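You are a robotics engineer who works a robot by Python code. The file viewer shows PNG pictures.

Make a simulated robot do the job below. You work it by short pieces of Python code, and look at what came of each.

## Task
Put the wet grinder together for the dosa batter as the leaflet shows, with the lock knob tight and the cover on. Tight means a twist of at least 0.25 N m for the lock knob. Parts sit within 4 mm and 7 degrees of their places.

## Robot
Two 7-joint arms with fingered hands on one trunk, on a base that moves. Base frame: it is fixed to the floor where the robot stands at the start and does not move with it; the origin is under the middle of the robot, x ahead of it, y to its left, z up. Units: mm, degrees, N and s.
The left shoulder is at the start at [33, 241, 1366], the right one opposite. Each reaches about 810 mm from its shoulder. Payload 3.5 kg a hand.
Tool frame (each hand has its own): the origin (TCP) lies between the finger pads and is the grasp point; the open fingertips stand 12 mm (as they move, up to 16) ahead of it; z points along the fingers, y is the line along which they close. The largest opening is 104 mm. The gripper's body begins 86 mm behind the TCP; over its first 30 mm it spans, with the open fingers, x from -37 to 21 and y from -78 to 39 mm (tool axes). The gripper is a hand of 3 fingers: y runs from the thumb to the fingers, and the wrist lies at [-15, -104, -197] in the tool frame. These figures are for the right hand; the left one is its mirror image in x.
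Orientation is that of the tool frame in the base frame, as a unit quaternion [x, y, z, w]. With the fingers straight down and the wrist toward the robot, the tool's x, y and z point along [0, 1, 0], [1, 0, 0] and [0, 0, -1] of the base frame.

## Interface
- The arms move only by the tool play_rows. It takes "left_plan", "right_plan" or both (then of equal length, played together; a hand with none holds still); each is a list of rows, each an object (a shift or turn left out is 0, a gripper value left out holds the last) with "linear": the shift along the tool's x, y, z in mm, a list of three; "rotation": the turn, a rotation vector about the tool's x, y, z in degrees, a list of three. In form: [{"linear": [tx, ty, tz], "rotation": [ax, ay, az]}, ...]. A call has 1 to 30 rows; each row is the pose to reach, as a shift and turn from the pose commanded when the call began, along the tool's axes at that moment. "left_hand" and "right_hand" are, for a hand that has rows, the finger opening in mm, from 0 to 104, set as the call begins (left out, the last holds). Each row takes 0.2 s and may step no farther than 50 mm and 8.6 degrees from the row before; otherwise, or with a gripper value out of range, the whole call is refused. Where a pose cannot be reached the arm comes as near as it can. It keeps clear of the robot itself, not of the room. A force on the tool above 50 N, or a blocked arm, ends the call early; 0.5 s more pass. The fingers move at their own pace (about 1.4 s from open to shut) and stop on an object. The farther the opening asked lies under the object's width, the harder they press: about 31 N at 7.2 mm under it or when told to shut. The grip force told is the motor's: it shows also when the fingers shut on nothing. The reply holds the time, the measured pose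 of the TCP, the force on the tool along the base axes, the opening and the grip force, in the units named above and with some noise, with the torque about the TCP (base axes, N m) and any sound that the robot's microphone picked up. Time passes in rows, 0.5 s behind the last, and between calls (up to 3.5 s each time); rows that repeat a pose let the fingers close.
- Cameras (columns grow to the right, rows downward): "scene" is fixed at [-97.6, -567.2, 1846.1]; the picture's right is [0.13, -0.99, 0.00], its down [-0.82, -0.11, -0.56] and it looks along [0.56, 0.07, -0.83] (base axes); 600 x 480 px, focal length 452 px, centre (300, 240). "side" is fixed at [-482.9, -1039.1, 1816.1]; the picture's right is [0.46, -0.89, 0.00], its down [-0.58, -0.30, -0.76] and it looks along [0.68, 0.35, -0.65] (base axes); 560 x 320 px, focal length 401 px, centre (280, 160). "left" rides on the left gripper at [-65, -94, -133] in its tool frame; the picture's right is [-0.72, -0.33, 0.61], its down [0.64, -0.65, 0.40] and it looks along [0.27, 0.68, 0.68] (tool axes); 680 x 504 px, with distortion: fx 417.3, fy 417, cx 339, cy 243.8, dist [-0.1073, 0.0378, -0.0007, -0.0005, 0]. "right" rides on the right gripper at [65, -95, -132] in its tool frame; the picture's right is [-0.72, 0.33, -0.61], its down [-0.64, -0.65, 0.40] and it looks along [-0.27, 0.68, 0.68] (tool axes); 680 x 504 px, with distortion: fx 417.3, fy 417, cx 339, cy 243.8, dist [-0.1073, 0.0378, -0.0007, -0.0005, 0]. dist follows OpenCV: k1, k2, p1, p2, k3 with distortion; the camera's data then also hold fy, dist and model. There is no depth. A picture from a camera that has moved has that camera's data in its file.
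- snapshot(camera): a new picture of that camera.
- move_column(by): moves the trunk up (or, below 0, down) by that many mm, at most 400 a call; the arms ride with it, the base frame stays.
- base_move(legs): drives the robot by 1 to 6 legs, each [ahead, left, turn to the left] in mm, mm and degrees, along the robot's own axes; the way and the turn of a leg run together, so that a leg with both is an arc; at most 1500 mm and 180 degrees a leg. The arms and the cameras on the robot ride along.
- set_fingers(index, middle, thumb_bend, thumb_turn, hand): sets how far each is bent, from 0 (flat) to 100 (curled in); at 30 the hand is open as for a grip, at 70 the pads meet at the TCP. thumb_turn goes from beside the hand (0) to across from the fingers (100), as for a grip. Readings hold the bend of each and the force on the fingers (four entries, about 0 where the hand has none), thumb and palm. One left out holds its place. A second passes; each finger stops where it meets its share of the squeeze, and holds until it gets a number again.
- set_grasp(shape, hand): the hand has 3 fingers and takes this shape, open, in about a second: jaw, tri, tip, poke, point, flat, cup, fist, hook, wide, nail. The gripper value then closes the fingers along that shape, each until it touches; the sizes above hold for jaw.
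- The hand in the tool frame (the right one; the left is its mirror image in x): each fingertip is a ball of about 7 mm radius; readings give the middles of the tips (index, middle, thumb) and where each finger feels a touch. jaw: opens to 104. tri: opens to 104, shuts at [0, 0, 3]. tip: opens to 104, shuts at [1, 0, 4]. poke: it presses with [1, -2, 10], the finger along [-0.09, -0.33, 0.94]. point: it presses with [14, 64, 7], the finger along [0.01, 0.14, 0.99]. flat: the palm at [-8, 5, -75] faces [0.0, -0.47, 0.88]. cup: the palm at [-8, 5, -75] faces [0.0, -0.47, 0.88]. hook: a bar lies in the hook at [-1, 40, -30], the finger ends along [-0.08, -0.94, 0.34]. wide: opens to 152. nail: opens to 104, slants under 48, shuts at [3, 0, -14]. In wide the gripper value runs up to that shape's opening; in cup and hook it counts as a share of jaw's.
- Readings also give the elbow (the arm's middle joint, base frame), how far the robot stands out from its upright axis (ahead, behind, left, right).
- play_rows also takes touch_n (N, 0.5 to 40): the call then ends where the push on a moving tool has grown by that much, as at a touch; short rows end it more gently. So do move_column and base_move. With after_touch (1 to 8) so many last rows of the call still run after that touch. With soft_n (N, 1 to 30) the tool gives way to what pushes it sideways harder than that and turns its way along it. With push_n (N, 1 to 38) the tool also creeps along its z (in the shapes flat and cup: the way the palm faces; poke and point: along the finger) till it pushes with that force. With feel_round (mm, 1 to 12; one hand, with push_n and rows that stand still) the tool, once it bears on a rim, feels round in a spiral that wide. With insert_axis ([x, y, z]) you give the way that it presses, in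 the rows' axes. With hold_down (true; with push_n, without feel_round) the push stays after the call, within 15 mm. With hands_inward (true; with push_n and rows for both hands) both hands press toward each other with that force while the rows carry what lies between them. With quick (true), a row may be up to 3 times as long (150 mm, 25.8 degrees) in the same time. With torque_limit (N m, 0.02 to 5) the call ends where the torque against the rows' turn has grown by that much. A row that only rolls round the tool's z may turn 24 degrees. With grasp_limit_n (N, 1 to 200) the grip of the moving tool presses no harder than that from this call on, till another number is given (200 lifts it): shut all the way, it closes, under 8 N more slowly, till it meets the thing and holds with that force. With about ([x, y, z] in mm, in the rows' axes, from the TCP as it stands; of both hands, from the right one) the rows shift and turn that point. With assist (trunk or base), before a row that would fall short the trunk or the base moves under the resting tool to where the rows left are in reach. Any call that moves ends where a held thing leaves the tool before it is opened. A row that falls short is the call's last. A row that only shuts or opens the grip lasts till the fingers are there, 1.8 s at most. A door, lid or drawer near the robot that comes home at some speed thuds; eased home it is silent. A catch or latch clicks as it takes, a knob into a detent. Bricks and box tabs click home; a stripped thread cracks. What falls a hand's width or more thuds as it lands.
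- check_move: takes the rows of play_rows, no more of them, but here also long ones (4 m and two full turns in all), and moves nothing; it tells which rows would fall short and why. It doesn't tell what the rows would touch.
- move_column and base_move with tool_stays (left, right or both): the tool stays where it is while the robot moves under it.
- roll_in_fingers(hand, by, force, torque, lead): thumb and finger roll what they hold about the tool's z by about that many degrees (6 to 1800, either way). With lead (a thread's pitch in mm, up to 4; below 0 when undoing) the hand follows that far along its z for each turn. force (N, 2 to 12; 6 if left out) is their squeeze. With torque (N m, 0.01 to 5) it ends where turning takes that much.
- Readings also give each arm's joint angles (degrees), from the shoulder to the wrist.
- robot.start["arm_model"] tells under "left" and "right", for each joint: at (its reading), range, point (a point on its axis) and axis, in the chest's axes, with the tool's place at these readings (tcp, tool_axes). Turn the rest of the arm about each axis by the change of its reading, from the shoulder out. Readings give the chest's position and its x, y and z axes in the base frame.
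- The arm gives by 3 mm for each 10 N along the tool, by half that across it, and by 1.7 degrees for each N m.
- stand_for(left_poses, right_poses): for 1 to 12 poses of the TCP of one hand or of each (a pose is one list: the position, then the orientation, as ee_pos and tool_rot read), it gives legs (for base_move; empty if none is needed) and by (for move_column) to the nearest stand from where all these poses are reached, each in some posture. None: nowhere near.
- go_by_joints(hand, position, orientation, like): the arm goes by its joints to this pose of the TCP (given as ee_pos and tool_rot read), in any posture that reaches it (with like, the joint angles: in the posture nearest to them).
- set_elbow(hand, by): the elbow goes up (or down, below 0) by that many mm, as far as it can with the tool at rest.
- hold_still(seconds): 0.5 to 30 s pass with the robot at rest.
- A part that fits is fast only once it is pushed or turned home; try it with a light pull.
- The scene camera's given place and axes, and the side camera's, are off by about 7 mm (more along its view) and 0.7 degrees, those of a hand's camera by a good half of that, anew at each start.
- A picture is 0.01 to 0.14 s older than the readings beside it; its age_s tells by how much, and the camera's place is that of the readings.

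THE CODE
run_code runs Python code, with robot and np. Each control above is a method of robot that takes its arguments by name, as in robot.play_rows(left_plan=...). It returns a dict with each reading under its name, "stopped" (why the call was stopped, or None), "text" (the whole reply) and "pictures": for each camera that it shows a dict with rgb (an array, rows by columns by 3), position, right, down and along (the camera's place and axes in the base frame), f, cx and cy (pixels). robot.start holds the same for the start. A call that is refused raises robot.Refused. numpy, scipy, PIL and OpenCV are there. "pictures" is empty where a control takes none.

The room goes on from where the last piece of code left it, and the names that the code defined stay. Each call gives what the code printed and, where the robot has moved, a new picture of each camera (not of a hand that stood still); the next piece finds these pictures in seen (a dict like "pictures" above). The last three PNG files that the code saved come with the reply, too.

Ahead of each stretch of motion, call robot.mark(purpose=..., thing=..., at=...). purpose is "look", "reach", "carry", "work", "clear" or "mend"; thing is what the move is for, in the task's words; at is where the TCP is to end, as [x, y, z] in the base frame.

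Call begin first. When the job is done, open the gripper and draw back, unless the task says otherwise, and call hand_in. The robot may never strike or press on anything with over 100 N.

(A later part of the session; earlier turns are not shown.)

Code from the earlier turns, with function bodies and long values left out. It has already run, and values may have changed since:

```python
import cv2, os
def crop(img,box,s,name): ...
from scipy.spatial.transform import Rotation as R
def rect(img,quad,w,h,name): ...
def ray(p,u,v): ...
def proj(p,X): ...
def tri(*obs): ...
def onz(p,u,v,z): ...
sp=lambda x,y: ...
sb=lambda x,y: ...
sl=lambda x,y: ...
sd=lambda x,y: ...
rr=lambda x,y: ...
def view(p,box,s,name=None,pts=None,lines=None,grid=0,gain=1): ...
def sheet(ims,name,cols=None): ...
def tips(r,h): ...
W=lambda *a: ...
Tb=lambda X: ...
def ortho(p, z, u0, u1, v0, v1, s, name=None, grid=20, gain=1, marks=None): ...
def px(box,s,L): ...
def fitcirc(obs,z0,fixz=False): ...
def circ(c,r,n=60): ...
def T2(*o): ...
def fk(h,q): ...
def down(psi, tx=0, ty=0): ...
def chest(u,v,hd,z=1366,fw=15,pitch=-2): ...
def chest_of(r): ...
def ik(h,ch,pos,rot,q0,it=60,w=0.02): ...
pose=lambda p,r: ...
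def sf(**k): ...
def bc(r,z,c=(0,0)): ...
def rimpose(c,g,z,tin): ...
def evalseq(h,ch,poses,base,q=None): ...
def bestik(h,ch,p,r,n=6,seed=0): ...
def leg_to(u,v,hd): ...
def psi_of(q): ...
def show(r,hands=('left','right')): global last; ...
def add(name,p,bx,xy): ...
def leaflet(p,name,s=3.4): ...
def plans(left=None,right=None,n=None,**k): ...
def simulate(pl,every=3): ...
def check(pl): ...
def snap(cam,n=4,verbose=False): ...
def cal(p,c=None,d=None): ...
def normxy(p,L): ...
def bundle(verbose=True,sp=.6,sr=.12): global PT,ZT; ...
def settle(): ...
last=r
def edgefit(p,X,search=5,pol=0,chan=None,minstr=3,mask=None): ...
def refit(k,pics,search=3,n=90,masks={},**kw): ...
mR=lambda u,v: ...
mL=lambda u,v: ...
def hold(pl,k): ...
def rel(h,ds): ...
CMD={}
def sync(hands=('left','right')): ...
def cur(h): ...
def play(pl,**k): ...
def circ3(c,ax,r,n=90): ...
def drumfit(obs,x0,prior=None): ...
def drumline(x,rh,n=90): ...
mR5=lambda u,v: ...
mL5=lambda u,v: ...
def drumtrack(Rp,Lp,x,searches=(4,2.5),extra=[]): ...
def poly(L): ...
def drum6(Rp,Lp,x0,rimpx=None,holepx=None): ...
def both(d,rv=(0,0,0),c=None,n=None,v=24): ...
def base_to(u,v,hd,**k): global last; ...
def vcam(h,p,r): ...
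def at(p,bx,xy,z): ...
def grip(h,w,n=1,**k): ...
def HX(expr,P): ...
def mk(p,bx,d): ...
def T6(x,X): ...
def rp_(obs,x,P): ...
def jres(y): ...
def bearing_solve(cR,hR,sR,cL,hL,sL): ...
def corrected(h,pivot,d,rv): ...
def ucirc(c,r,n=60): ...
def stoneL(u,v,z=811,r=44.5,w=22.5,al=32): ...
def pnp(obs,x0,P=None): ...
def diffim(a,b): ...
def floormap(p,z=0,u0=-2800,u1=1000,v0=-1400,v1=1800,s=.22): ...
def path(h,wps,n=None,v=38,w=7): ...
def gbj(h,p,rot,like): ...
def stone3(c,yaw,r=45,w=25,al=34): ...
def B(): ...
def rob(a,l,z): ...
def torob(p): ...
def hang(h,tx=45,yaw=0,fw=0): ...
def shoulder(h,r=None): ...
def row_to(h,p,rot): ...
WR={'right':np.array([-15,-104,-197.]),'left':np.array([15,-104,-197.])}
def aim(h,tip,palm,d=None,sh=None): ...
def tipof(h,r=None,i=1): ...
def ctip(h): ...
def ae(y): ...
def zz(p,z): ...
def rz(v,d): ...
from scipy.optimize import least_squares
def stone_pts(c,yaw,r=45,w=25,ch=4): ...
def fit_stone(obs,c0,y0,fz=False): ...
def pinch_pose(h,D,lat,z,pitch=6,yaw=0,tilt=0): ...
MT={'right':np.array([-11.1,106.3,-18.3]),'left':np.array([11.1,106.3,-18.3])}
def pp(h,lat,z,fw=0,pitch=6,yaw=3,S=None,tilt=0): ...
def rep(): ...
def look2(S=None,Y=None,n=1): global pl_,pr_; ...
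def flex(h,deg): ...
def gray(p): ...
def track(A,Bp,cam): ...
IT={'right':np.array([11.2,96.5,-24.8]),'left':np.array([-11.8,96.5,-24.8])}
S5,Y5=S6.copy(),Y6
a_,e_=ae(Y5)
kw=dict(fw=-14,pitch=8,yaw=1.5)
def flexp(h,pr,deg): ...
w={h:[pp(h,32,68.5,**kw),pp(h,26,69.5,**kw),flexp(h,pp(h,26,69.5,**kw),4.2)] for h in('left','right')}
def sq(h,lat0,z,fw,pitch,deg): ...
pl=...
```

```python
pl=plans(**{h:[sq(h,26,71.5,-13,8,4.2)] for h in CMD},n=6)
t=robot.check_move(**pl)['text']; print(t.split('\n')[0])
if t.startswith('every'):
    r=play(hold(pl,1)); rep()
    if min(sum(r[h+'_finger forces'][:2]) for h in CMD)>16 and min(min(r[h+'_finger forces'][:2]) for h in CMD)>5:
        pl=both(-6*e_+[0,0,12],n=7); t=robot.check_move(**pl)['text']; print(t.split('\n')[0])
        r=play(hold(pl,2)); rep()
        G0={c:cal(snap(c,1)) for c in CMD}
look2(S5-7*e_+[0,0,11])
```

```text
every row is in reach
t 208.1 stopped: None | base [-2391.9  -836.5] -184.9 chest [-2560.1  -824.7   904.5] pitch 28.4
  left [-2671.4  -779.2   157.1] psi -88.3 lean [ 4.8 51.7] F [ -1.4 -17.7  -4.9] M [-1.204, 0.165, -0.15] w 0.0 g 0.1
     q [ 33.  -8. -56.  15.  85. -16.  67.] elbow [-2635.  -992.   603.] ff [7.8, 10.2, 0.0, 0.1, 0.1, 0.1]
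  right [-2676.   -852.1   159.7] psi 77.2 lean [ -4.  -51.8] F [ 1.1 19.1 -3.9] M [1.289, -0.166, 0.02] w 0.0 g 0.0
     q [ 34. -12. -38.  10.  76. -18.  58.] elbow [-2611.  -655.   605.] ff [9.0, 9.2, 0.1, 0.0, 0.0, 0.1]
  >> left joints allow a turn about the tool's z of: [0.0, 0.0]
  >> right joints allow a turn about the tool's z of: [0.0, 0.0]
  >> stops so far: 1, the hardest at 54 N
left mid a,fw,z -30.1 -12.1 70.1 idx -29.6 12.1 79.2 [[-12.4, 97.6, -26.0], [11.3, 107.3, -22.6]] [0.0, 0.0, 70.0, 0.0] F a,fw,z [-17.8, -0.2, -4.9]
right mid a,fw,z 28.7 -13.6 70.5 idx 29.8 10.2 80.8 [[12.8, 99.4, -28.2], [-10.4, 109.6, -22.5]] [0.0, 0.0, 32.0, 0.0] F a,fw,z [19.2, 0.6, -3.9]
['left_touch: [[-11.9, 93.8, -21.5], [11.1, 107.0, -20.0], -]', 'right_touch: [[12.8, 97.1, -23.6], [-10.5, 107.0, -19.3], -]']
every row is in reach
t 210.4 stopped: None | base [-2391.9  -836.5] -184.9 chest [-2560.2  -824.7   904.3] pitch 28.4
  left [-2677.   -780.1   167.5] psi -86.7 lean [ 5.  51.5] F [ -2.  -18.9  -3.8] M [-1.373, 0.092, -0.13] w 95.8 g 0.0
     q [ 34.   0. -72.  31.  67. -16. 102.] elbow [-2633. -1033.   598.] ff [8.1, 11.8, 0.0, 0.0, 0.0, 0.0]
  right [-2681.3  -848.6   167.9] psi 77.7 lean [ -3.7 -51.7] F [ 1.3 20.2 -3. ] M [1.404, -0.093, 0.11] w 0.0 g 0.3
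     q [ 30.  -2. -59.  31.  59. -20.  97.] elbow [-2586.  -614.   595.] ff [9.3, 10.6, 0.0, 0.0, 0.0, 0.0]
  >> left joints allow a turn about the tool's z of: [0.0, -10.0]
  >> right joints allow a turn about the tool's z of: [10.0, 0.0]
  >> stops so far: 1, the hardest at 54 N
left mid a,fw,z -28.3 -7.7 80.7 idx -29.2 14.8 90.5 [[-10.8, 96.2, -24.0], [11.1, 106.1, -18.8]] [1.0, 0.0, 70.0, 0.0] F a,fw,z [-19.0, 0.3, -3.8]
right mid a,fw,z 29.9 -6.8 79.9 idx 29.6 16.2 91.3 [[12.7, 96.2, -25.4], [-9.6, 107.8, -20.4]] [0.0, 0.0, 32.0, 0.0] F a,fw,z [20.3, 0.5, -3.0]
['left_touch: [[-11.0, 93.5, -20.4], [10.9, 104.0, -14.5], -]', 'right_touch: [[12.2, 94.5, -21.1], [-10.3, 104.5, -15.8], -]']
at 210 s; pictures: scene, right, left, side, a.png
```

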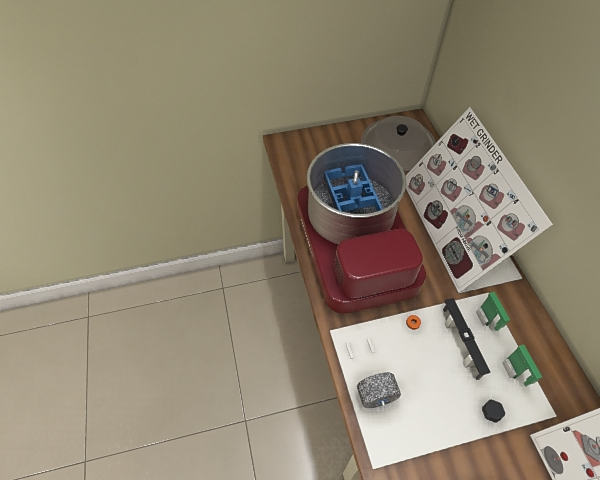

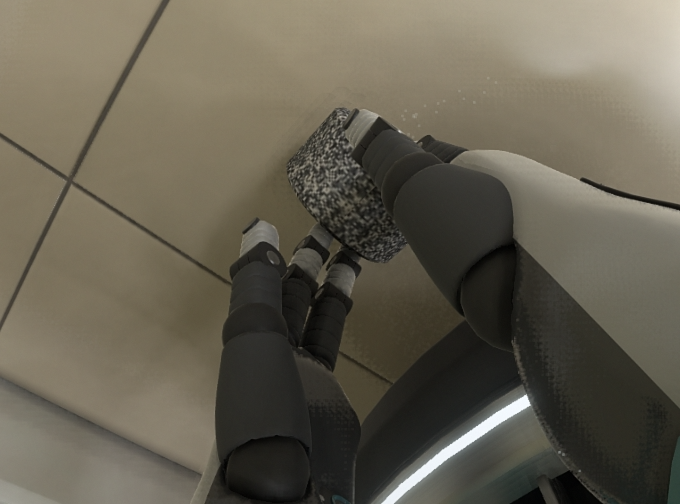

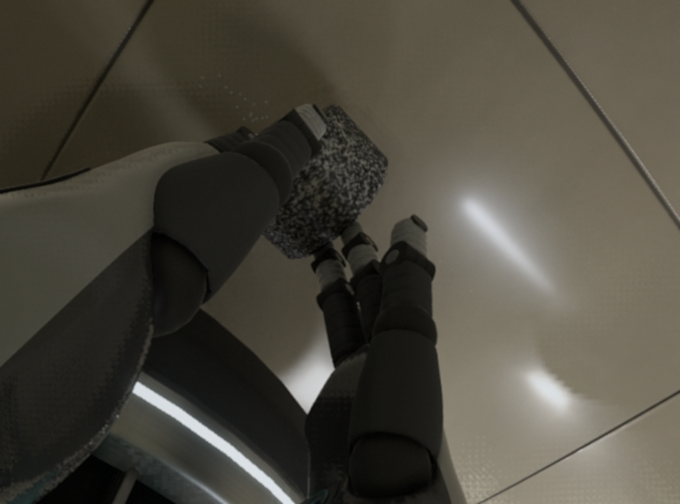

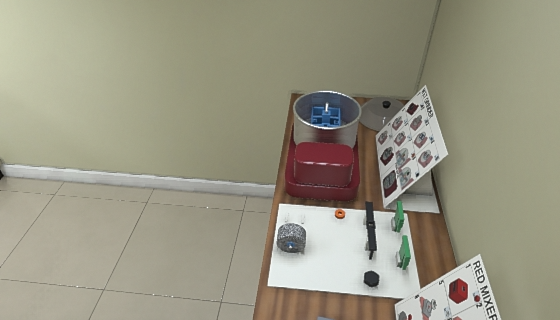

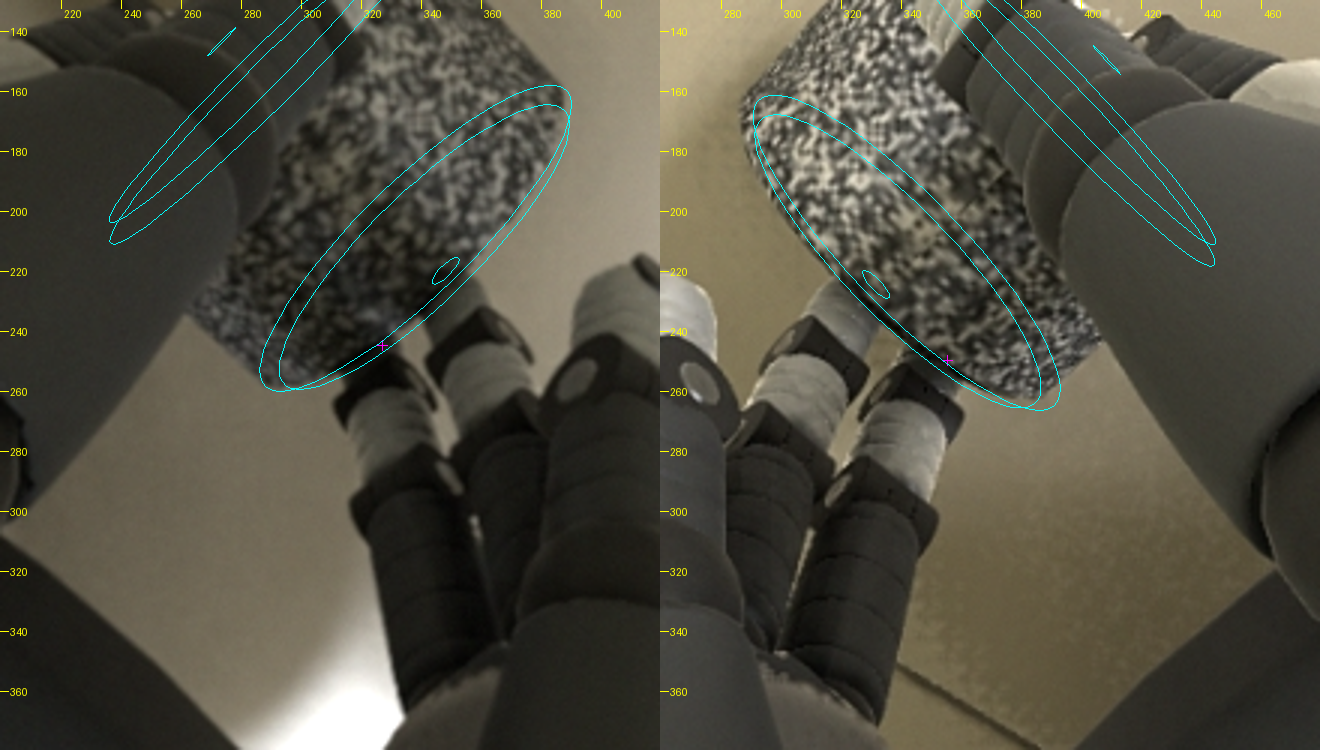

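```python
MSK={'right':np.array([(293,165),(335,117),(350,160),(385,220),(395,245),(378,256),(340,230),(305,195)]),'left':np.array([(382,162),(340,112),(322,145),(295,195),(272,235),(292,251),(335,225),(368,190)])}
r=robot.hold_still(seconds=4); show(r); rep()
G1={c:cal(snap(c,1)) for c in G0}
for c in G0: print(c,track(G0[c],G1[c],c))
```

```text
t 214.4 stopped: None | base [-2391.9  -836.5] -184.9 chest [-2560.2  -824.7   904.3] pitch 28.4
  left [-2677.1  -782.4   167.8] psi -86.3 lean [ 4.9 51.5] F [ -1.2 -20.1  -3.8] M [-1.414, 0.151, -0.17] w 0.0 g 0.1
     q [ 33.   0. -72.  32.  66. -16. 103.] elbow [-2634. -1034.   596.] ff [7.6, 12.7, 0.1, 0.0, 0.0, 0.0]
  right [-2681.5  -848.3   167.7] psi 77.8 lean [ -3.7 -51.6] F [ 1.6 20.6 -4.6] M [1.408, -0.084, 0.17] w 96.3 g 0.0
     q [ 30.  -2. -59.  31.  59. -20.  97.] elbow [-2586.  -614.   595.] ff [8.7, 11.6, 0.0, 0.0, 0.0, 0.0]
  >> stops so far: 1, the hardest at 54 N
left mid a,fw,z -30.7 -8.2 81.1 idx -32.3 14.3 91.4 [[-10.7, 96.0, -24.7], [11.1, 106.1, -18.8]] [0.0, 0.0, 70.0, 0.0] F a,fw,z [-20.1, -0.7, -3.8]
right mid a,fw,z 28.1 -7.3 80.7 idx 27.7 16.2 91.5 [[12.4, 94.9, -23.5], [-10.5, 106.0, -18.8]] [1.0, 0.0, 32.0, 0.0] F a,fw,z [20.6, 0.3, -4.6]
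['left_touch: [[-10.6, 94.3, -19.6], [10.9, 104.1, -16.3], -]', 'right_touch: [[11.1, 93.2, -18.6], [-11.8, 104.0, -15.6], -]']
left {'n': 124, 'shift': [-0.8, -2.36], 'scale_mm': np.float64(-0.44), 'rot': np.float64(-1.59)}
right {'n': 115, 'shift': [-1.83, 3.08], 'scale_mm': np.float64(-2.24), 'rot': np.float64(-0.67)}
at 214 s; pictures: scene, right, left, side
```

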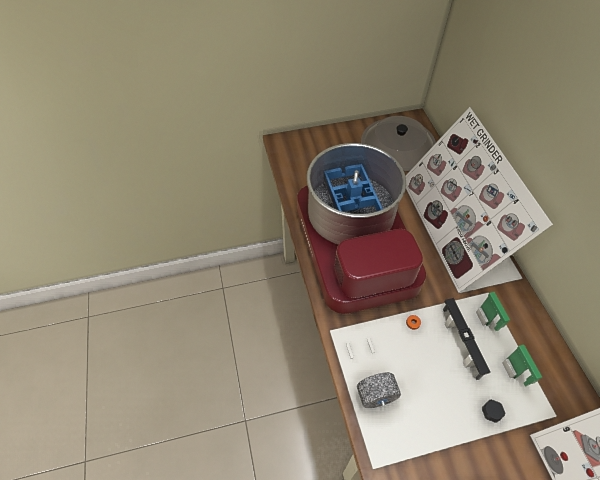

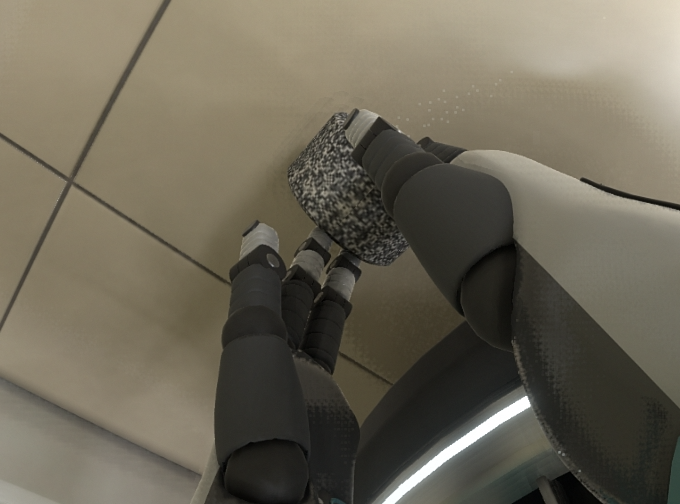

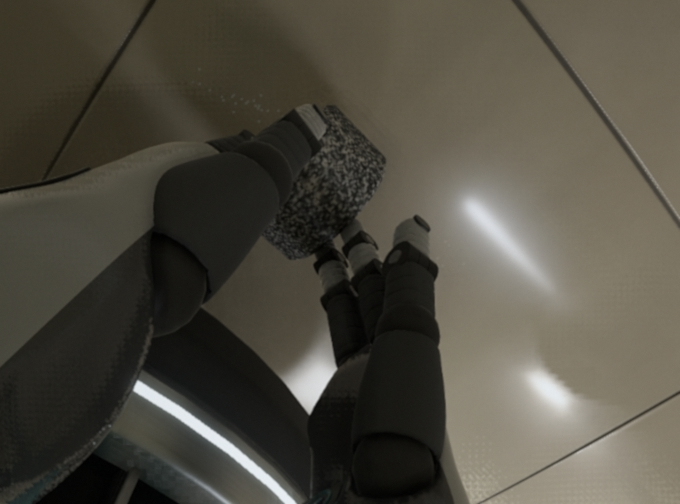

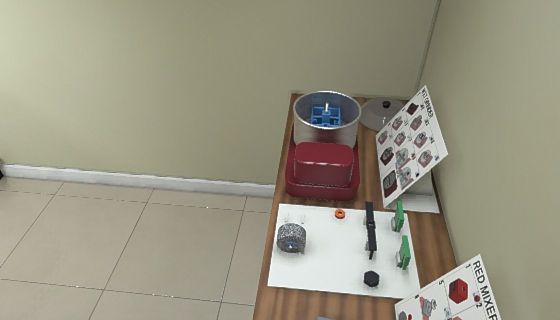

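```python
def raycyl(p,uv,c,a,r=45,w=24):
    o,d=ray(p,*uv); o=Tb(o)-c; d=Tb(d); oo=o-a*(o@a); dd=d-a*(d@a); A=dd@dd; Bq=oo@dd; D=Bq*Bq-A*(oo@oo-r*r)
    if D<=0: return None
    t=(-Bq-np.sqrt(D))/A; X=o+t*d
    return X+c if abs(X@a)<w-3 else None
def slip(A,Bp,cam,c,a,pts):
    m=np.zeros((504,680),np.uint8); cv2.fillPoly(m,[MSK[cam].astype(np.int32)],255)
    ia,ib=gray(A).astype(np.uint8),gray(Bp).astype(np.uint8); f=cv2.goodFeaturesToTrack(ia,400,.01,3,mask=m)
    g,st,_=cv2.calcOpticalFlowPyrLK(ia,ib,f,None,winSize=(9,9),maxLevel=2,criteria=(3,40,.001))
    X=[];U=[]
    for k in range(len(f)):
        x=raycyl(A,f[k,0],c,a)
        if st[k,0] and x is not None: X.append(x);U.append(g[k,0])
    X=np.array(X);U=np.array(U)
    fn=lambda x,X: c+R.from_rotvec(x[3:],degrees=True).apply(X-c)+x[:3]
    s=least_squares(lambda x:(proj(A,W(fn(x,X)))-U).ravel(),np.zeros(6),loss='soft_l1',f_scale=.2)
    bas=np.array([a_,-e_,[0,0,1.]])
    return len(X),round(np.median(np.abs(s.fun)),2),'rot',(bas@s.x[3:]).round(2).tolist(),'at tips (a,fw,z)',[(bas@(fn(s.x,q)-q)).round(2).tolist() for q in pts]
c0=S5-7*e_+[0,0,10]
def tips_on(h,c): s=-1 if h=='left' else 1; return [c+s*25*a_+14*e_+[0,0,25],c+s*25*a_-9*e_+[0,0,36]]
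for c in G0: print(c,slip(G0[c],G1[c],c,c0,a_,tips_on(c,c0)))
```

```text
left (303, np.float64(0.16), 'rot', [-1.69, -0.62, 1.66], 'at tips (a,fw,z)', [[-0.04, -0.79, -0.47], [-0.83, -0.48, -1.15]])
right (261, np.float64(0.09), 'rot', [-1.79, -0.44, 1.47], 'at tips (a,fw,z)', [[-1.13, -0.19, 1.01], [-1.81, 0.13, 0.29]])
at 214 s; pictures: none, as the robot has not moved
```

```python
r=robot.hold_still(seconds=4); show(r); rep()
G2={c:cal(snap(c,1)) for c in G0}
for c in G0: print(c,slip(G1[c],G2[c],c,c0,a_,tips_on(c,c0)))
```

```text
t 218.4 stopped: None | base [-2391.9  -836.5] -184.9 chest [-2560.2  -824.7   904.3] pitch 28.4
  left [-2677.4  -781.9   168.1] psi -86.7 lean [ 5.  51.5] F [ -0.9 -20.5  -5.3] M [-1.408, 0.138, -0.17] w 95.9 g 0.0
     q [ 33.   0. -72.  32.  66. -16. 103.] elbow [-2634. -1034.   596.] ff [6.7, 12.9, 0.0, 0.1, 0.0, 0.1]
  right [-2681.2  -848.7   167.9] psi 77.5 lean [ -3.7 -51.7] F [ 1.  19.9 -4.2] M [1.402, -0.071, 0.19] w 96.3 g 0.1
     q [ 30.  -2. -59.  31.  59. -20.  97.] elbow [-2586.  -614.   595.] ff [8.1, 11.7, 0.0, 0.0, 0.1, 0.0]
  >> stops so far: 1, the hardest at 54 N
left mid a,fw,z -31.5 -7.3 81.7 idx -31.7 16.8 91.1 [[-12.6, 96.4, -24.6], [10.9, 106.3, -20.3]] [0.0, 0.0, 70.0, 0.0] F a,fw,z [-20.5, -1.0, -5.3]
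right mid a,fw,z 29.0 -7.3 82.0 idx 28.8 14.4 91.2 [[11.2, 96.0, -24.7], [-10.0, 105.6, -20.5]] [0.0, 0.0, 32.0, 0.0] F a,fw,z [19.9, 0.8, -4.2]
['left_touch: [[-12.0, 93.9, -20.4], [10.2, 103.7, -16.2], -]', 'right_touch: [[11.1, 93.5, -21.5], [-10.6, 104.6, -16.7], -]']
left (282, np.float64(0.21), 'rot', [-0.93, -0.0, -2.42], 'at tips (a,fw,z)', [[-0.58, 0.64, 0.13], [0.4, 0.79, -0.24]])
right (258, np.float64(0.05), 'rot', [-0.33, 0.09, -2.4], 'at tips (a,fw,z)', [[0.27, -0.39, 0.05], [1.25, -0.35, -0.08]])
at 218 s; pictures: scene, left, side
```

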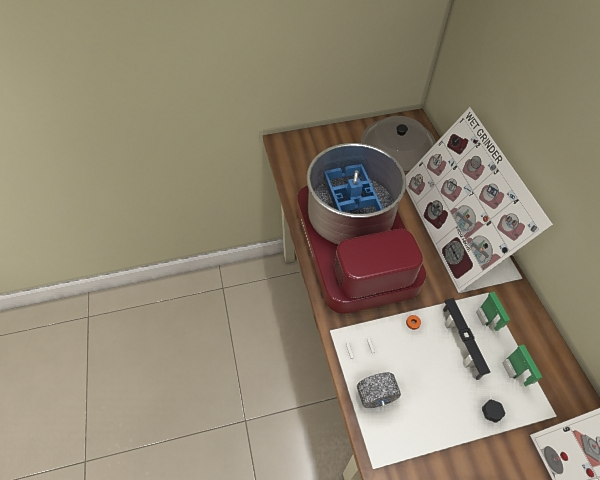

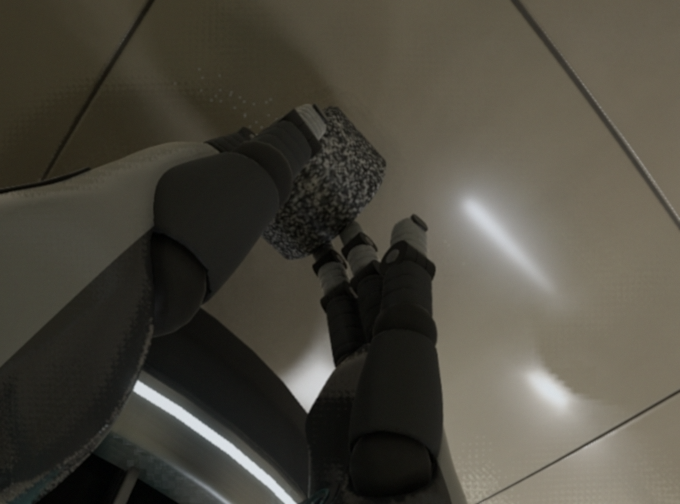

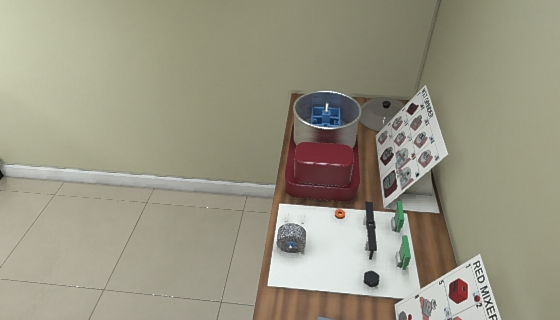

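```python
robot.mark(purpose='mend',thing='fallen roller stone, back to the mat',at=[float(a) for a in W(77,-739.5,925)])
def fingers(): print({h:last[h+'_finger forces'][:2] for h in CMD},{h:np.round(Tb(last[h+'_wrist_force']),1).tolist() for h in CMD})
def shift_yaw(d,deg):
    w={}
    for h in CMD:
        s=1 if h=='left' else -1; c=(tipof(h,i=0)+tipof(h,i=1))/2
        w[h]=[corrected(h,c,d,(0,0,-s*deg))]
    return w
w=shift_yaw(-12*e_+[0,0,14],1.5)
for h in CMD:
    f=lambda p,rot: (Tb(rot.apply(IT[h]-MT[h])))@a_
    print(h,round(f(*CMD[h]),2),round(f(*w[h][0]),2))
pl=plans(**w,n=6); check(pl)
```

```text
left -2.94 -2.32
right 2.63 2.03
every row is in reach
left fingertips at the last pose, as now bent (base frame): [[-2207.0, -1757.0, 114.0], [-2184.0, -1750.0, 104.0], [-2234.0, -1771.0, 157.0]]
right fingertips at the last pose, as now bent (base frame): [[-2211.0, -1740.0, 114.0], [-2189.0, -1734.0, 104.0], [-2244.0, -1744.0, 157.0]]
at 218 s; pictures: scene, side
```

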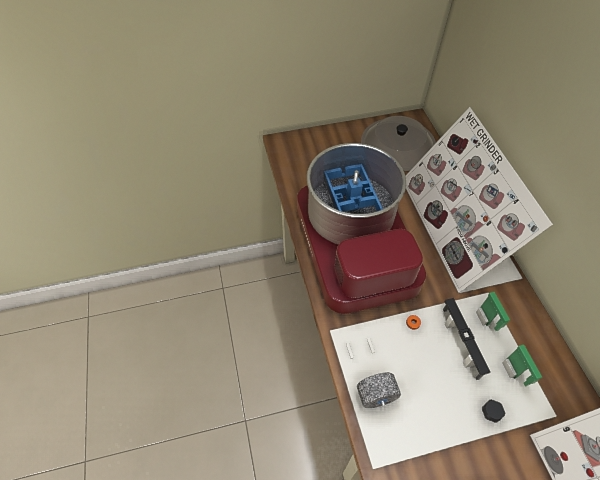

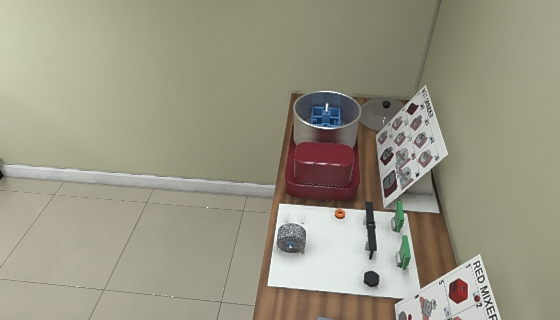

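```python
A0,E0=a_.copy(),e_.copy()
def holdchk(ref=G0):
    G={c:cal(snap(c,1)) for c in ('left','right')}
    for c in G: print(c,slip(ref[c],G[c],c,c0,A0,tips_on(c,c0)))
    fingers(); return G
r=play(pl); fingers()
if min(min(r[h+'_finger forces'][:2]) for h in CMD)>5:
    r=base_to(-2430,-140,-180.8); G3=holdchk()
```

```text
t 220.1 stopped: None | base [-2391.9  -836.5] -184.9 chest [-2560.2  -824.7   904.3] pitch 28.4
  left [-2687.6  -778.8   182.3] psi -89.1 lean [ 6.3 51.3] F [ -1.9 -19.9  -4.5] M [-1.389, 0.131, -0.16] w 95.9 g 0.0
     q [ 33.   5. -71.  43.  52. -22. 117.] elbow [-2636. -1057.   594.] ff [6.8, 13.5, 0.0, 0.0, 0.0, 0.0]
  right [-2691.6  -847.7   182.8] psi 78.6 lean [ -2.7 -51.7] F [ 2.2 19.4 -3.9] M [1.451, -0.112, 0.14] w 96.3 g 0.0
     q [ 29.   2. -59.  42.  48. -25. 108.] elbow [-2576.  -598.   591.] ff [7.7, 12.6, 0.0, 0.0, 0.0, 0.1]
  >> left joints allow a turn about the tool's z of: [20.0, -20.0]
  >> right joints allow a turn about the tool's z of: [20.0, -20.0]
  >> stops so far: 1, the hardest at 54 N
{'left': [6.8, 13.5], 'right': [7.7, 12.6]} {'left': [-1.9, -19.9, -4.5], 'right': [2.2, 19.4, -3.9]}
t 224.1 stopped: None | base [-2421.3  -140.4] -181.1 chest [-2594.2  -131.3   904.3] pitch 28.4
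  left [-2724.9   -95.1   182.7] psi -84.9 lean [ 2.7 51.6] F [  0.1 -19.9  -4.9] M [-1.345, 0.027, -0.15] w 0.0 g 0.0
     q [ 33.   5. -71.  43.  52. -22. 117.] elbow [-2649.  -370.   596.] ff [6.9, 12.8, 0.0, 0.1, 0.0, 0.0]
  right [-2724.4  -164.9   183.1] psi 82.6 lean [  1.  -51.7] F [ 0.6 19.9 -3.9] M [1.393, -0.068, 0.12] w 0.0 g 0.0
     q [ 29.   3. -59.  43.  47. -26. 109.] elbow [-2623.    99.   593.] ff [8.0, 11.5, 0.0, 0.1, 0.1, 0.0]
  >> stops so far: 1, the hardest at 54 N
left (296, np.float64(2.0), 'rot', [-0.31, 3.4, 0.57], 'at tips (a,fw,z)', [[-1.22, 0.44, 2.65], [-0.8, 0.5, 2.51]])
right (261, np.float64(0.15), 'rot', [-3.11, -0.83, -2.72], 'at tips (a,fw,z)', [[-0.73, -0.09, 1.38], [0.22, 0.45, 0.13]])
{'left': [6.9, 12.8], 'right': [8.0, 11.5]} {'left': [0.1, -19.9, -4.9], 'right': [0.6, 19.9, -3.9]}
at 224 s; pictures: scene, right, left, side
```

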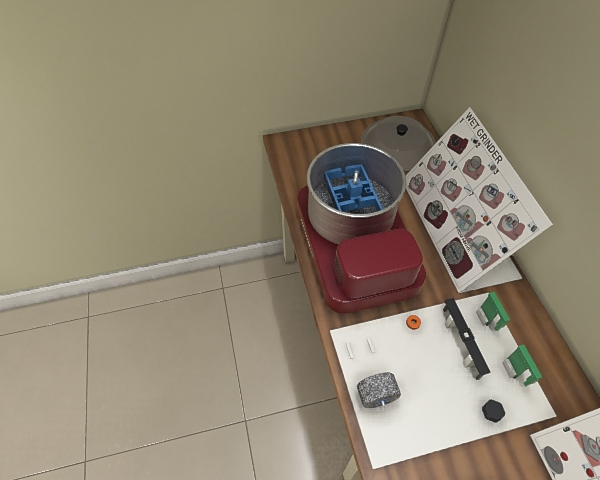

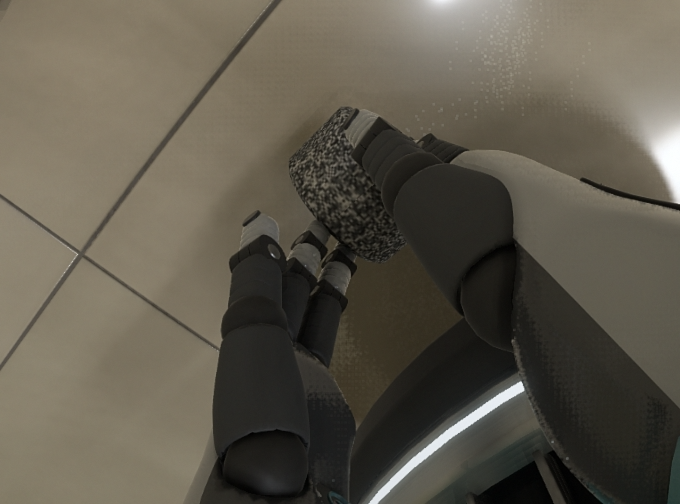

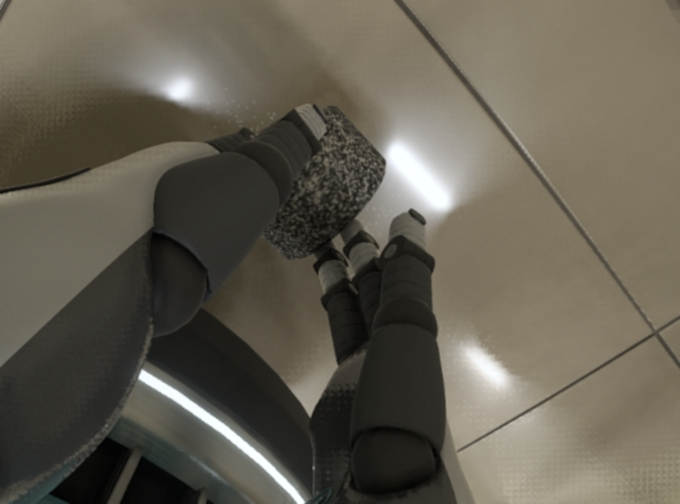

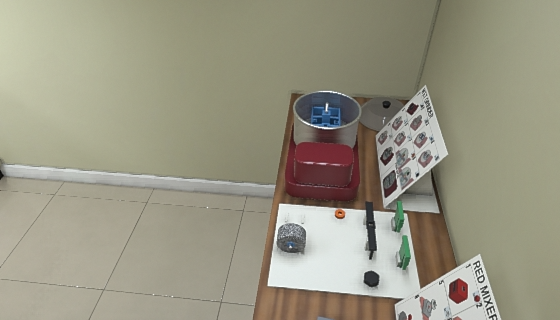

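```python
def gray(p):
    g=cv2.cvtColor(p['rgb'],cv2.COLOR_RGB2GRAY).astype(np.float32); m=cv2.GaussianBlur(g,(0,0),4); s=np.sqrt(cv2.GaussianBlur((g-m)**2,(0,0),4))+2
    return np.clip(128+50*(g-m)/s,0,255)
def base_legs(legs,**k):
    x,y,h=last['robot x, y, heading']
    r=robot.base_move(legs=[[float(a) for a in l] for l in legs],**k); show(r)
    x2,y2,h2=r['robot x, y, heading']; Rz=R.from_euler('z',h2-h,degrees=True)
    for a in CMD: CMD[a]=(np.array([x2,y2,0])+Rz.apply(CMD[a][0]-[x,y,0]),Rz*CMD[a][1])
    return r
r=base_legs([[-1150,0,0],[-1100,0,0]]); G4=holdchk()
```

```text
t 235.3 stopped: None | base [-165.1 -182.1] -181.5 chest [-334.  -177.   904.4] pitch 28.4
  left [-463.6 -140.4  183. ] psi -85.1 lean [ 2.9 51.6] F [ 0.6 -0.8  0. ] M [0.017, 0.015, 0.0] w 0.0 g 0.1
     q [ 33.   5. -71.  42.  52. -22. 116.] elbow [-391. -412.  594.] ff [0.0, 0.0, 0.0, 0.0, 0.1, 0.1]
  right [-463.1 -210.1  182.6] psi 82.6 lean [  0.9 -51.7] F [0.2 0.3 0.5] M [0.0, 0.0, -0.01] w 96.0 g 0.0
     q [ 29.   2. -59.  42.  47. -26. 109.] elbow [-363.   54.  594.] ff [0.1, 0.0, 0.0, 0.1, 0.0, 0.0]
  >> stops so far: 1, the hardest at 54 N
left (303, np.float64(8.4), 'rot', [29.88, 0.54, 10.11], 'at tips (a,fw,z)', [[3.24, 7.77, -7.75], [0.03, -1.07, 2.21]])
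right (263, np.float64(5.48), 'rot', [-2.75, 4.97, -1.08], 'at tips (a,fw,z)', [[-6.44, -3.89, -15.99], [-5.1, -3.41, -17.16]])
{'left': [0.0, 0.0], 'right': [0.1, 0.0]} {'left': [0.6, -0.8, 0.0], 'right': [0.2, 0.3, 0.5]}
at 235 s; pictures: scene, right, left, side
```

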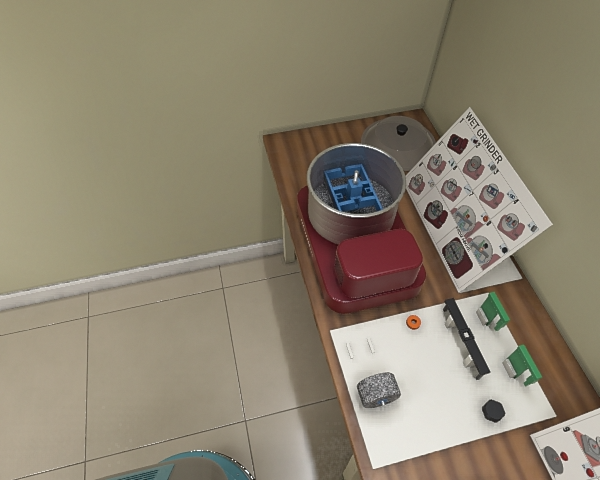

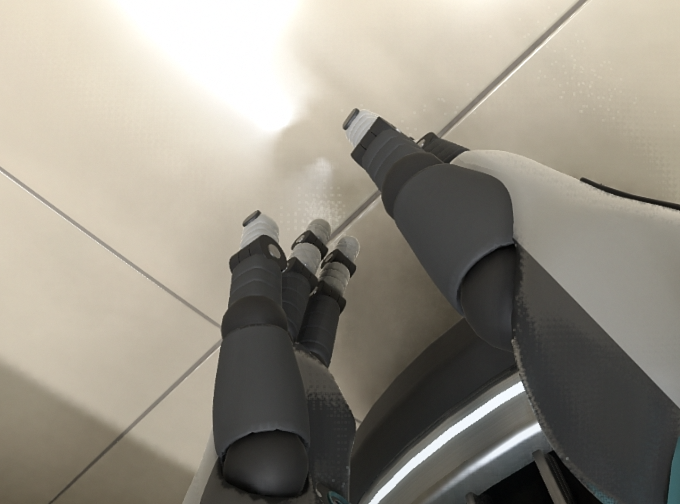

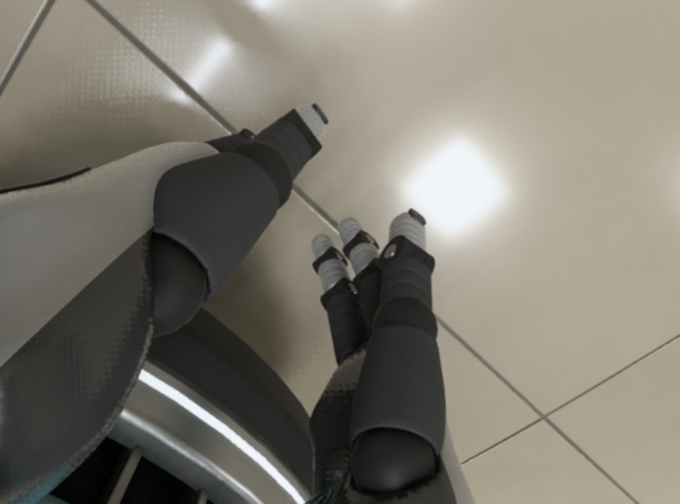

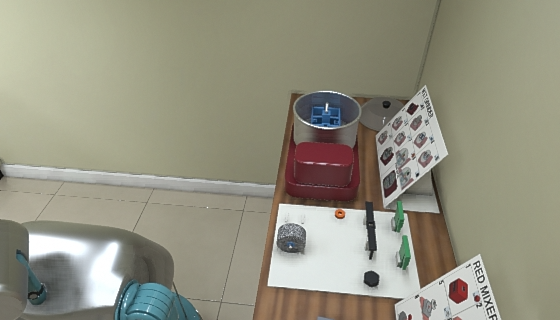

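```python
print(last['text'])
print({h:Tb(CMD[h][0]).round(1).tolist() for h in CMD}, {h:torob(ctip(h)).round(1).tolist() for h in CMD})
sync()
print({h:torob(ctip(h)).round(1).tolist() for h in CMD},{h:torob(tipof(h)).round(1).tolist() for h in CMD})
```

```text
clock: 235.3
left_ee_pos: [-379.4, -301.2, 183.0]
left_tool_rot: [0.831, 0.161, -0.069, -0.529]
left_wrist_force: [0.8, -0.5, 0.0]
left_wrist_torque: [0.01, 0.02, 0.0]
left_gripper_width: 0.0
left_grasp_force: 0.1
left_shape: flat
left_bend: [0.0, 0.0, 70.0, 0.0]
left_finger forces: [0.0, 0.0, 0.0, 0.0, 0.1, 0.1]
left_fingertips: [[-11.5, 96.5, -24.6], [10.1, 106.1, -19.1], [-39.6, 57.0, -47.1]]
left_joint angles: [33.0, 4.8, -70.9, 42.5, 52.4, -21.5, 116.2]
left_elbow: [-212.1, -527.2, 594.3]
right_ee_pos: [-353.3, -365.8, 182.6]
right_tool_rot: [-0.139, 0.834, -0.52, 0.121]
right_wrist_force: [0.1, 0.4, 0.5]
right_wrist_torque: [0.0, 0.0, -0.01]
right_gripper_width: 96.0
right_grasp_force: 0.0
right_shape: flat
right_bend: [1.0, 0.0, 32.0, 0.0]
right_finger forces: [0.1, 0.0, 0.0, 0.1, 0.0, 0.0]
right_fingertips: [[12.0, 95.2, -24.6], [-10.1, 106.8, -19.1], [41.0, 56.7, -46.1]]
right_joint angles: [29.1, 2.5, -58.8, 42.5, 47.0, -25.8, 108.8]
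right_elbow: [-357.5, -83.8, 594.0]
trunk travel left (down, up): [1.0, 755.0]
robot x, y, heading: [-86.5, -230.1, -159.9]
stands out: [394.0, 240.0, 314.0, 307.0]
chest position: [-245.4, -287.5, 904.4]
chest axes: [[-0.8259, -0.3034, -0.4752], [0.3448, -0.9387, 0.0], [-0.4461, -0.1639, 0.8799]]
stops so far: 1, the hardest at 54 N
{'left': [-462.6, -126.4, 194.1], 'right': [-465.2, -226.6, 194.1]} {'left': [283.3, 9.1, 103.2], 'right': [283.3, -4.7, 103.1]}
cmd left [-462.5 -141.1  181.7] -85.09 [2.88, 51.64]
cmd right [-462.8 -209.9  183.3] 82.66 [0.93, -51.69]
{'left': [282.6, 29.2, 94.4], 'right': [281.8, -27.1, 96.1]} {'left': [284.7, 29.2, 96.3], 'right': [283.0, -27.7, 95.2]}
at 235 s; pictures: scene, side
```

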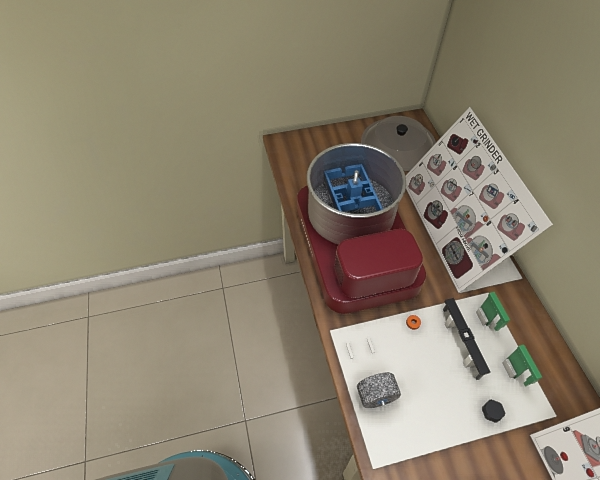

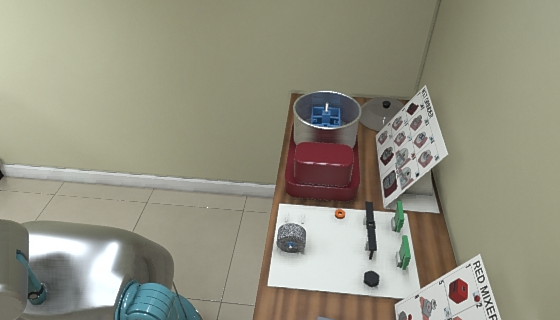

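```python
hd=B()[2]; fwv=rob(1,0,0)-rob(0,0,0); lv=rob(0,1,0)-rob(0,0,0)
X=W(np.array([[-700,-170,45],[-1100,-160,45],[-1565,-150,45],[-2715,-130,45]],float))
for pitch in (45,55,65):
    d=fwv*np.sin(np.radians(pitch))+np.array([0,0,-np.cos(np.radians(pitch))])
    p,rot=aim('right',rob(480,-170,240),hd+90,d=d)
    print(pitch,proj(vcam('right',p,rot),X).round().tolist(),robot.check_move(right_plan=[row_to('right',p,rot)])['text'].split('\n')[0])
```

```text
45 [[316.0, 347.0], [164.0, 155.0], [80.0, 47.0], [-13.0, -68.0]] every row is in reach
55 [[339.0, 371.0], [208.0, 188.0], [144.0, 97.0], [83.0, 12.0]] every row is in reach
65 [[360.0, 397.0], [248.0, 221.0], [198.0, 141.0], [154.0, 72.0]] every row is in reach
at 235 s; pictures: scene, side
```

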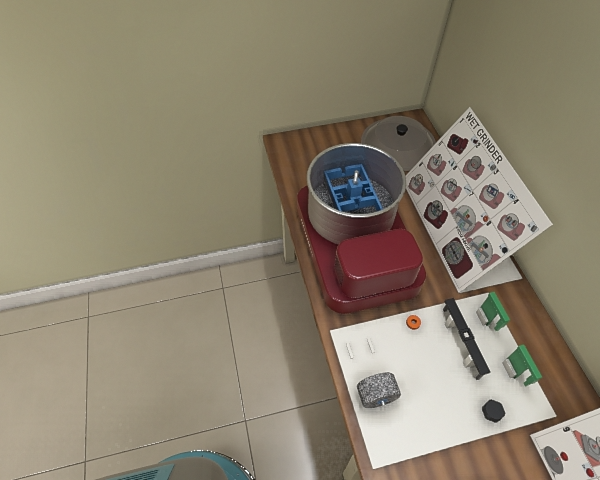

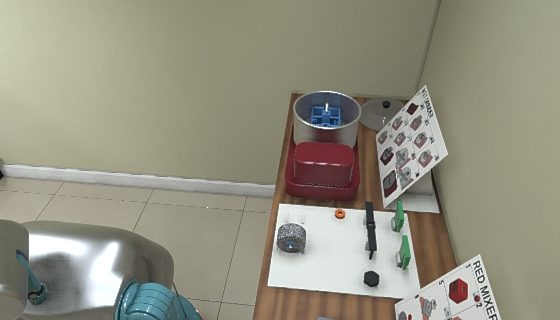

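```python
robot.mark(purpose='mend',thing='fallen roller stone',at=[float(a) for a in W(rob(450,-120,260))])
pitch=60; d=fwv*np.sin(np.radians(pitch))+np.array([0,0,-np.cos(np.radians(pitch))])
d2=fwv*np.sin(np.radians(20))+np.array([0,0,-np.cos(np.radians(20))])+lv*.15
pl=plans(right=[aim('right',rob(350,-95,140),hd+90,d=d2),aim('right',rob(520,-170,240),hd+90,d=d)],left=[pinch_pose('left',300,62,135,8,1.5)],v=45,w=8); check(pl)
r=play(pl)
pr_=cal(snap('right',3)); view(pr_,(0,0,680,504),1.7,'a.png',pts=X,grid=50)
```

```text
every row is in reach
left fingertips at the last pose, as now bent (base frame): [[-368.0, -401.0, 147.0], [-348.0, -392.0, 136.0], [-394.0, -413.0, 191.0]]
right fingertips at the last pose, as now bent (base frame): [[-634.0, -251.0, 266.0], [-633.0, -249.0, 241.0], [-610.0, -251.0, 314.0]]
t 238.4 stopped: None | base [-164.9 -182.1] -181.5 chest [-332.4 -176.5  903.7] pitch 28.3
  left [-477.8 -171.3  221. ] psi -88.6 lean [ 0.8 51. ] F [-0.6 -0.2  1.4] M [0.017, -0.039, 0.01] w 0.0 g 0.1
     q [ 28.  16. -64.  66.  33. -32. 132.] elbow [-369. -473.  600.] ff [0.0, 0.0, 0.1, 0.0, 0.1, 0.0]
  right [-628.4  -80.8  283.5] psi 133.8 lean [-33.  -42.9] F [-1.1 -0.8 -0.1] M [0.009, -0.004, -0.01] w 96.0 g 0.2
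     q [ 10.  -6.  -5.  60. -21.  18. 106.] elbow [-279.   29.  605.] ff [0.1, 0.0, 0.0, 0.1, 0.0, 0.1]
  >> left joints allow a turn about the tool's z of: [80.0, -30.0]
  >> right joints allow a turn about the tool's z of: [150.0, 0.0]
  >> stops so far: 1, the hardest at 54 N
at 238 s; pictures: scene, right, left, side, a.png
```

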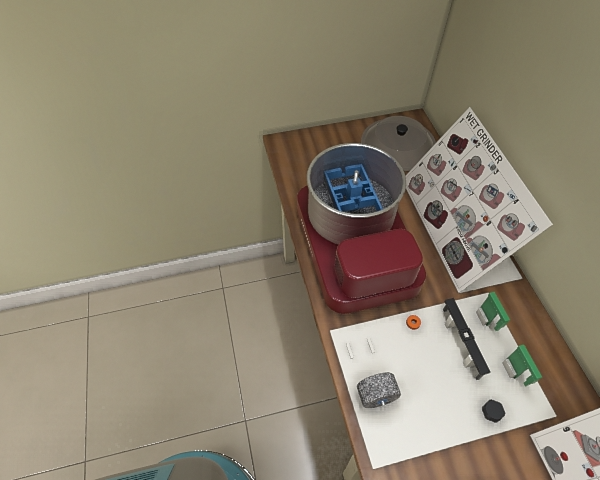

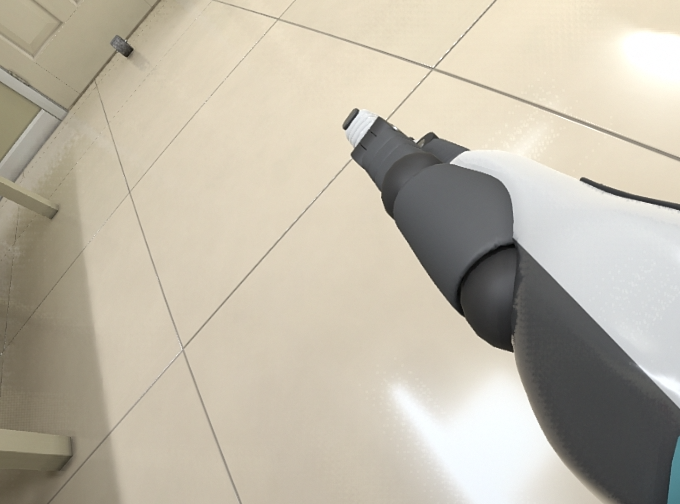

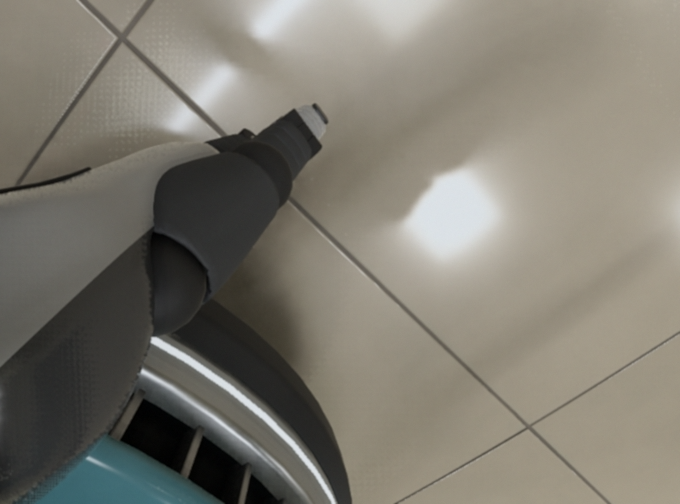

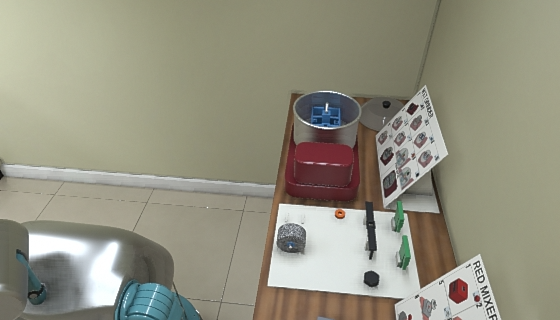

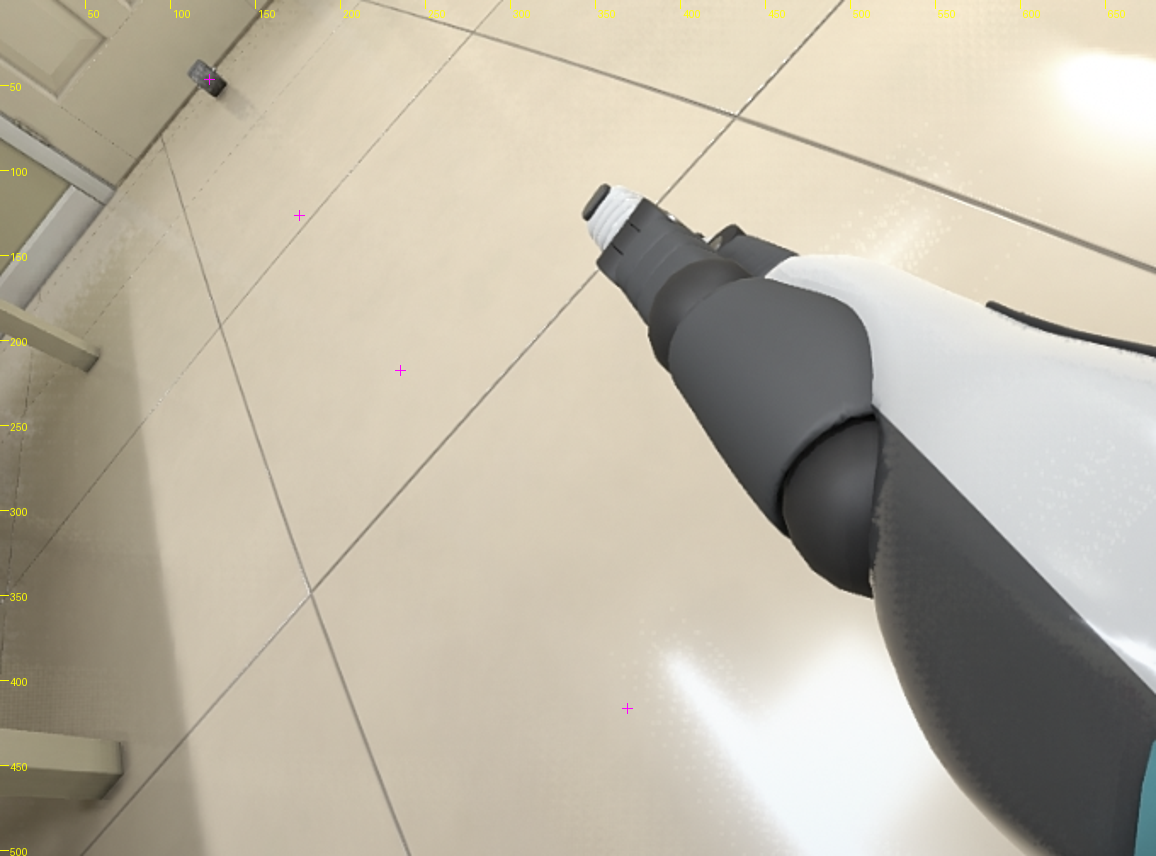

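```python
print(Tb(onz(pr_,121.5,46,45)))
r=base_legs([[1400,0,0],[400,0,0]])
pr_=cal(snap('right',2)); view(pr_,(0,0,680,504),1.5,'a.png',lines=stone3(np.array([-2718,-134,45.]),89),grid=50)
```

```text
[-2736.9  -133.4    45. ]
t 247.6 stopped: None | base [-1969.9  -139. ] -181.0 chest [-2139.   -136.1   904.8] pitch 28.3
  left [-2285.1  -133.5   222.4] psi -88.0 lean [ 0.5 51. ] F [0.8 0.2 0.3] M [0.022, 0.002, 0.02] w 0.0 g 0.0
     q [ 28.  16. -64.  66.  33. -32. 132.] elbow [-2171.  -431.   596.] ff [0.0, 0.0, 0.1, 0.0, 0.0, 0.1]
  right [-2435.1   -45.3   285.5] psi 133.9 lean [-32.8 -42.9] F [0.5 0.  0.3] M [-0.002, -0.032, 0.0] w 96.0 g 0.0
     q [ 10.  -6.  -5.  60. -21.  18. 106.] elbow [-2085.    67.   604.] ff [0.0, 0.0, 0.0, 0.1, 0.0, 0.0]
  >> stops so far: 1, the hardest at 54 N
at 248 s; pictures: scene, right, left, side, a.png
```

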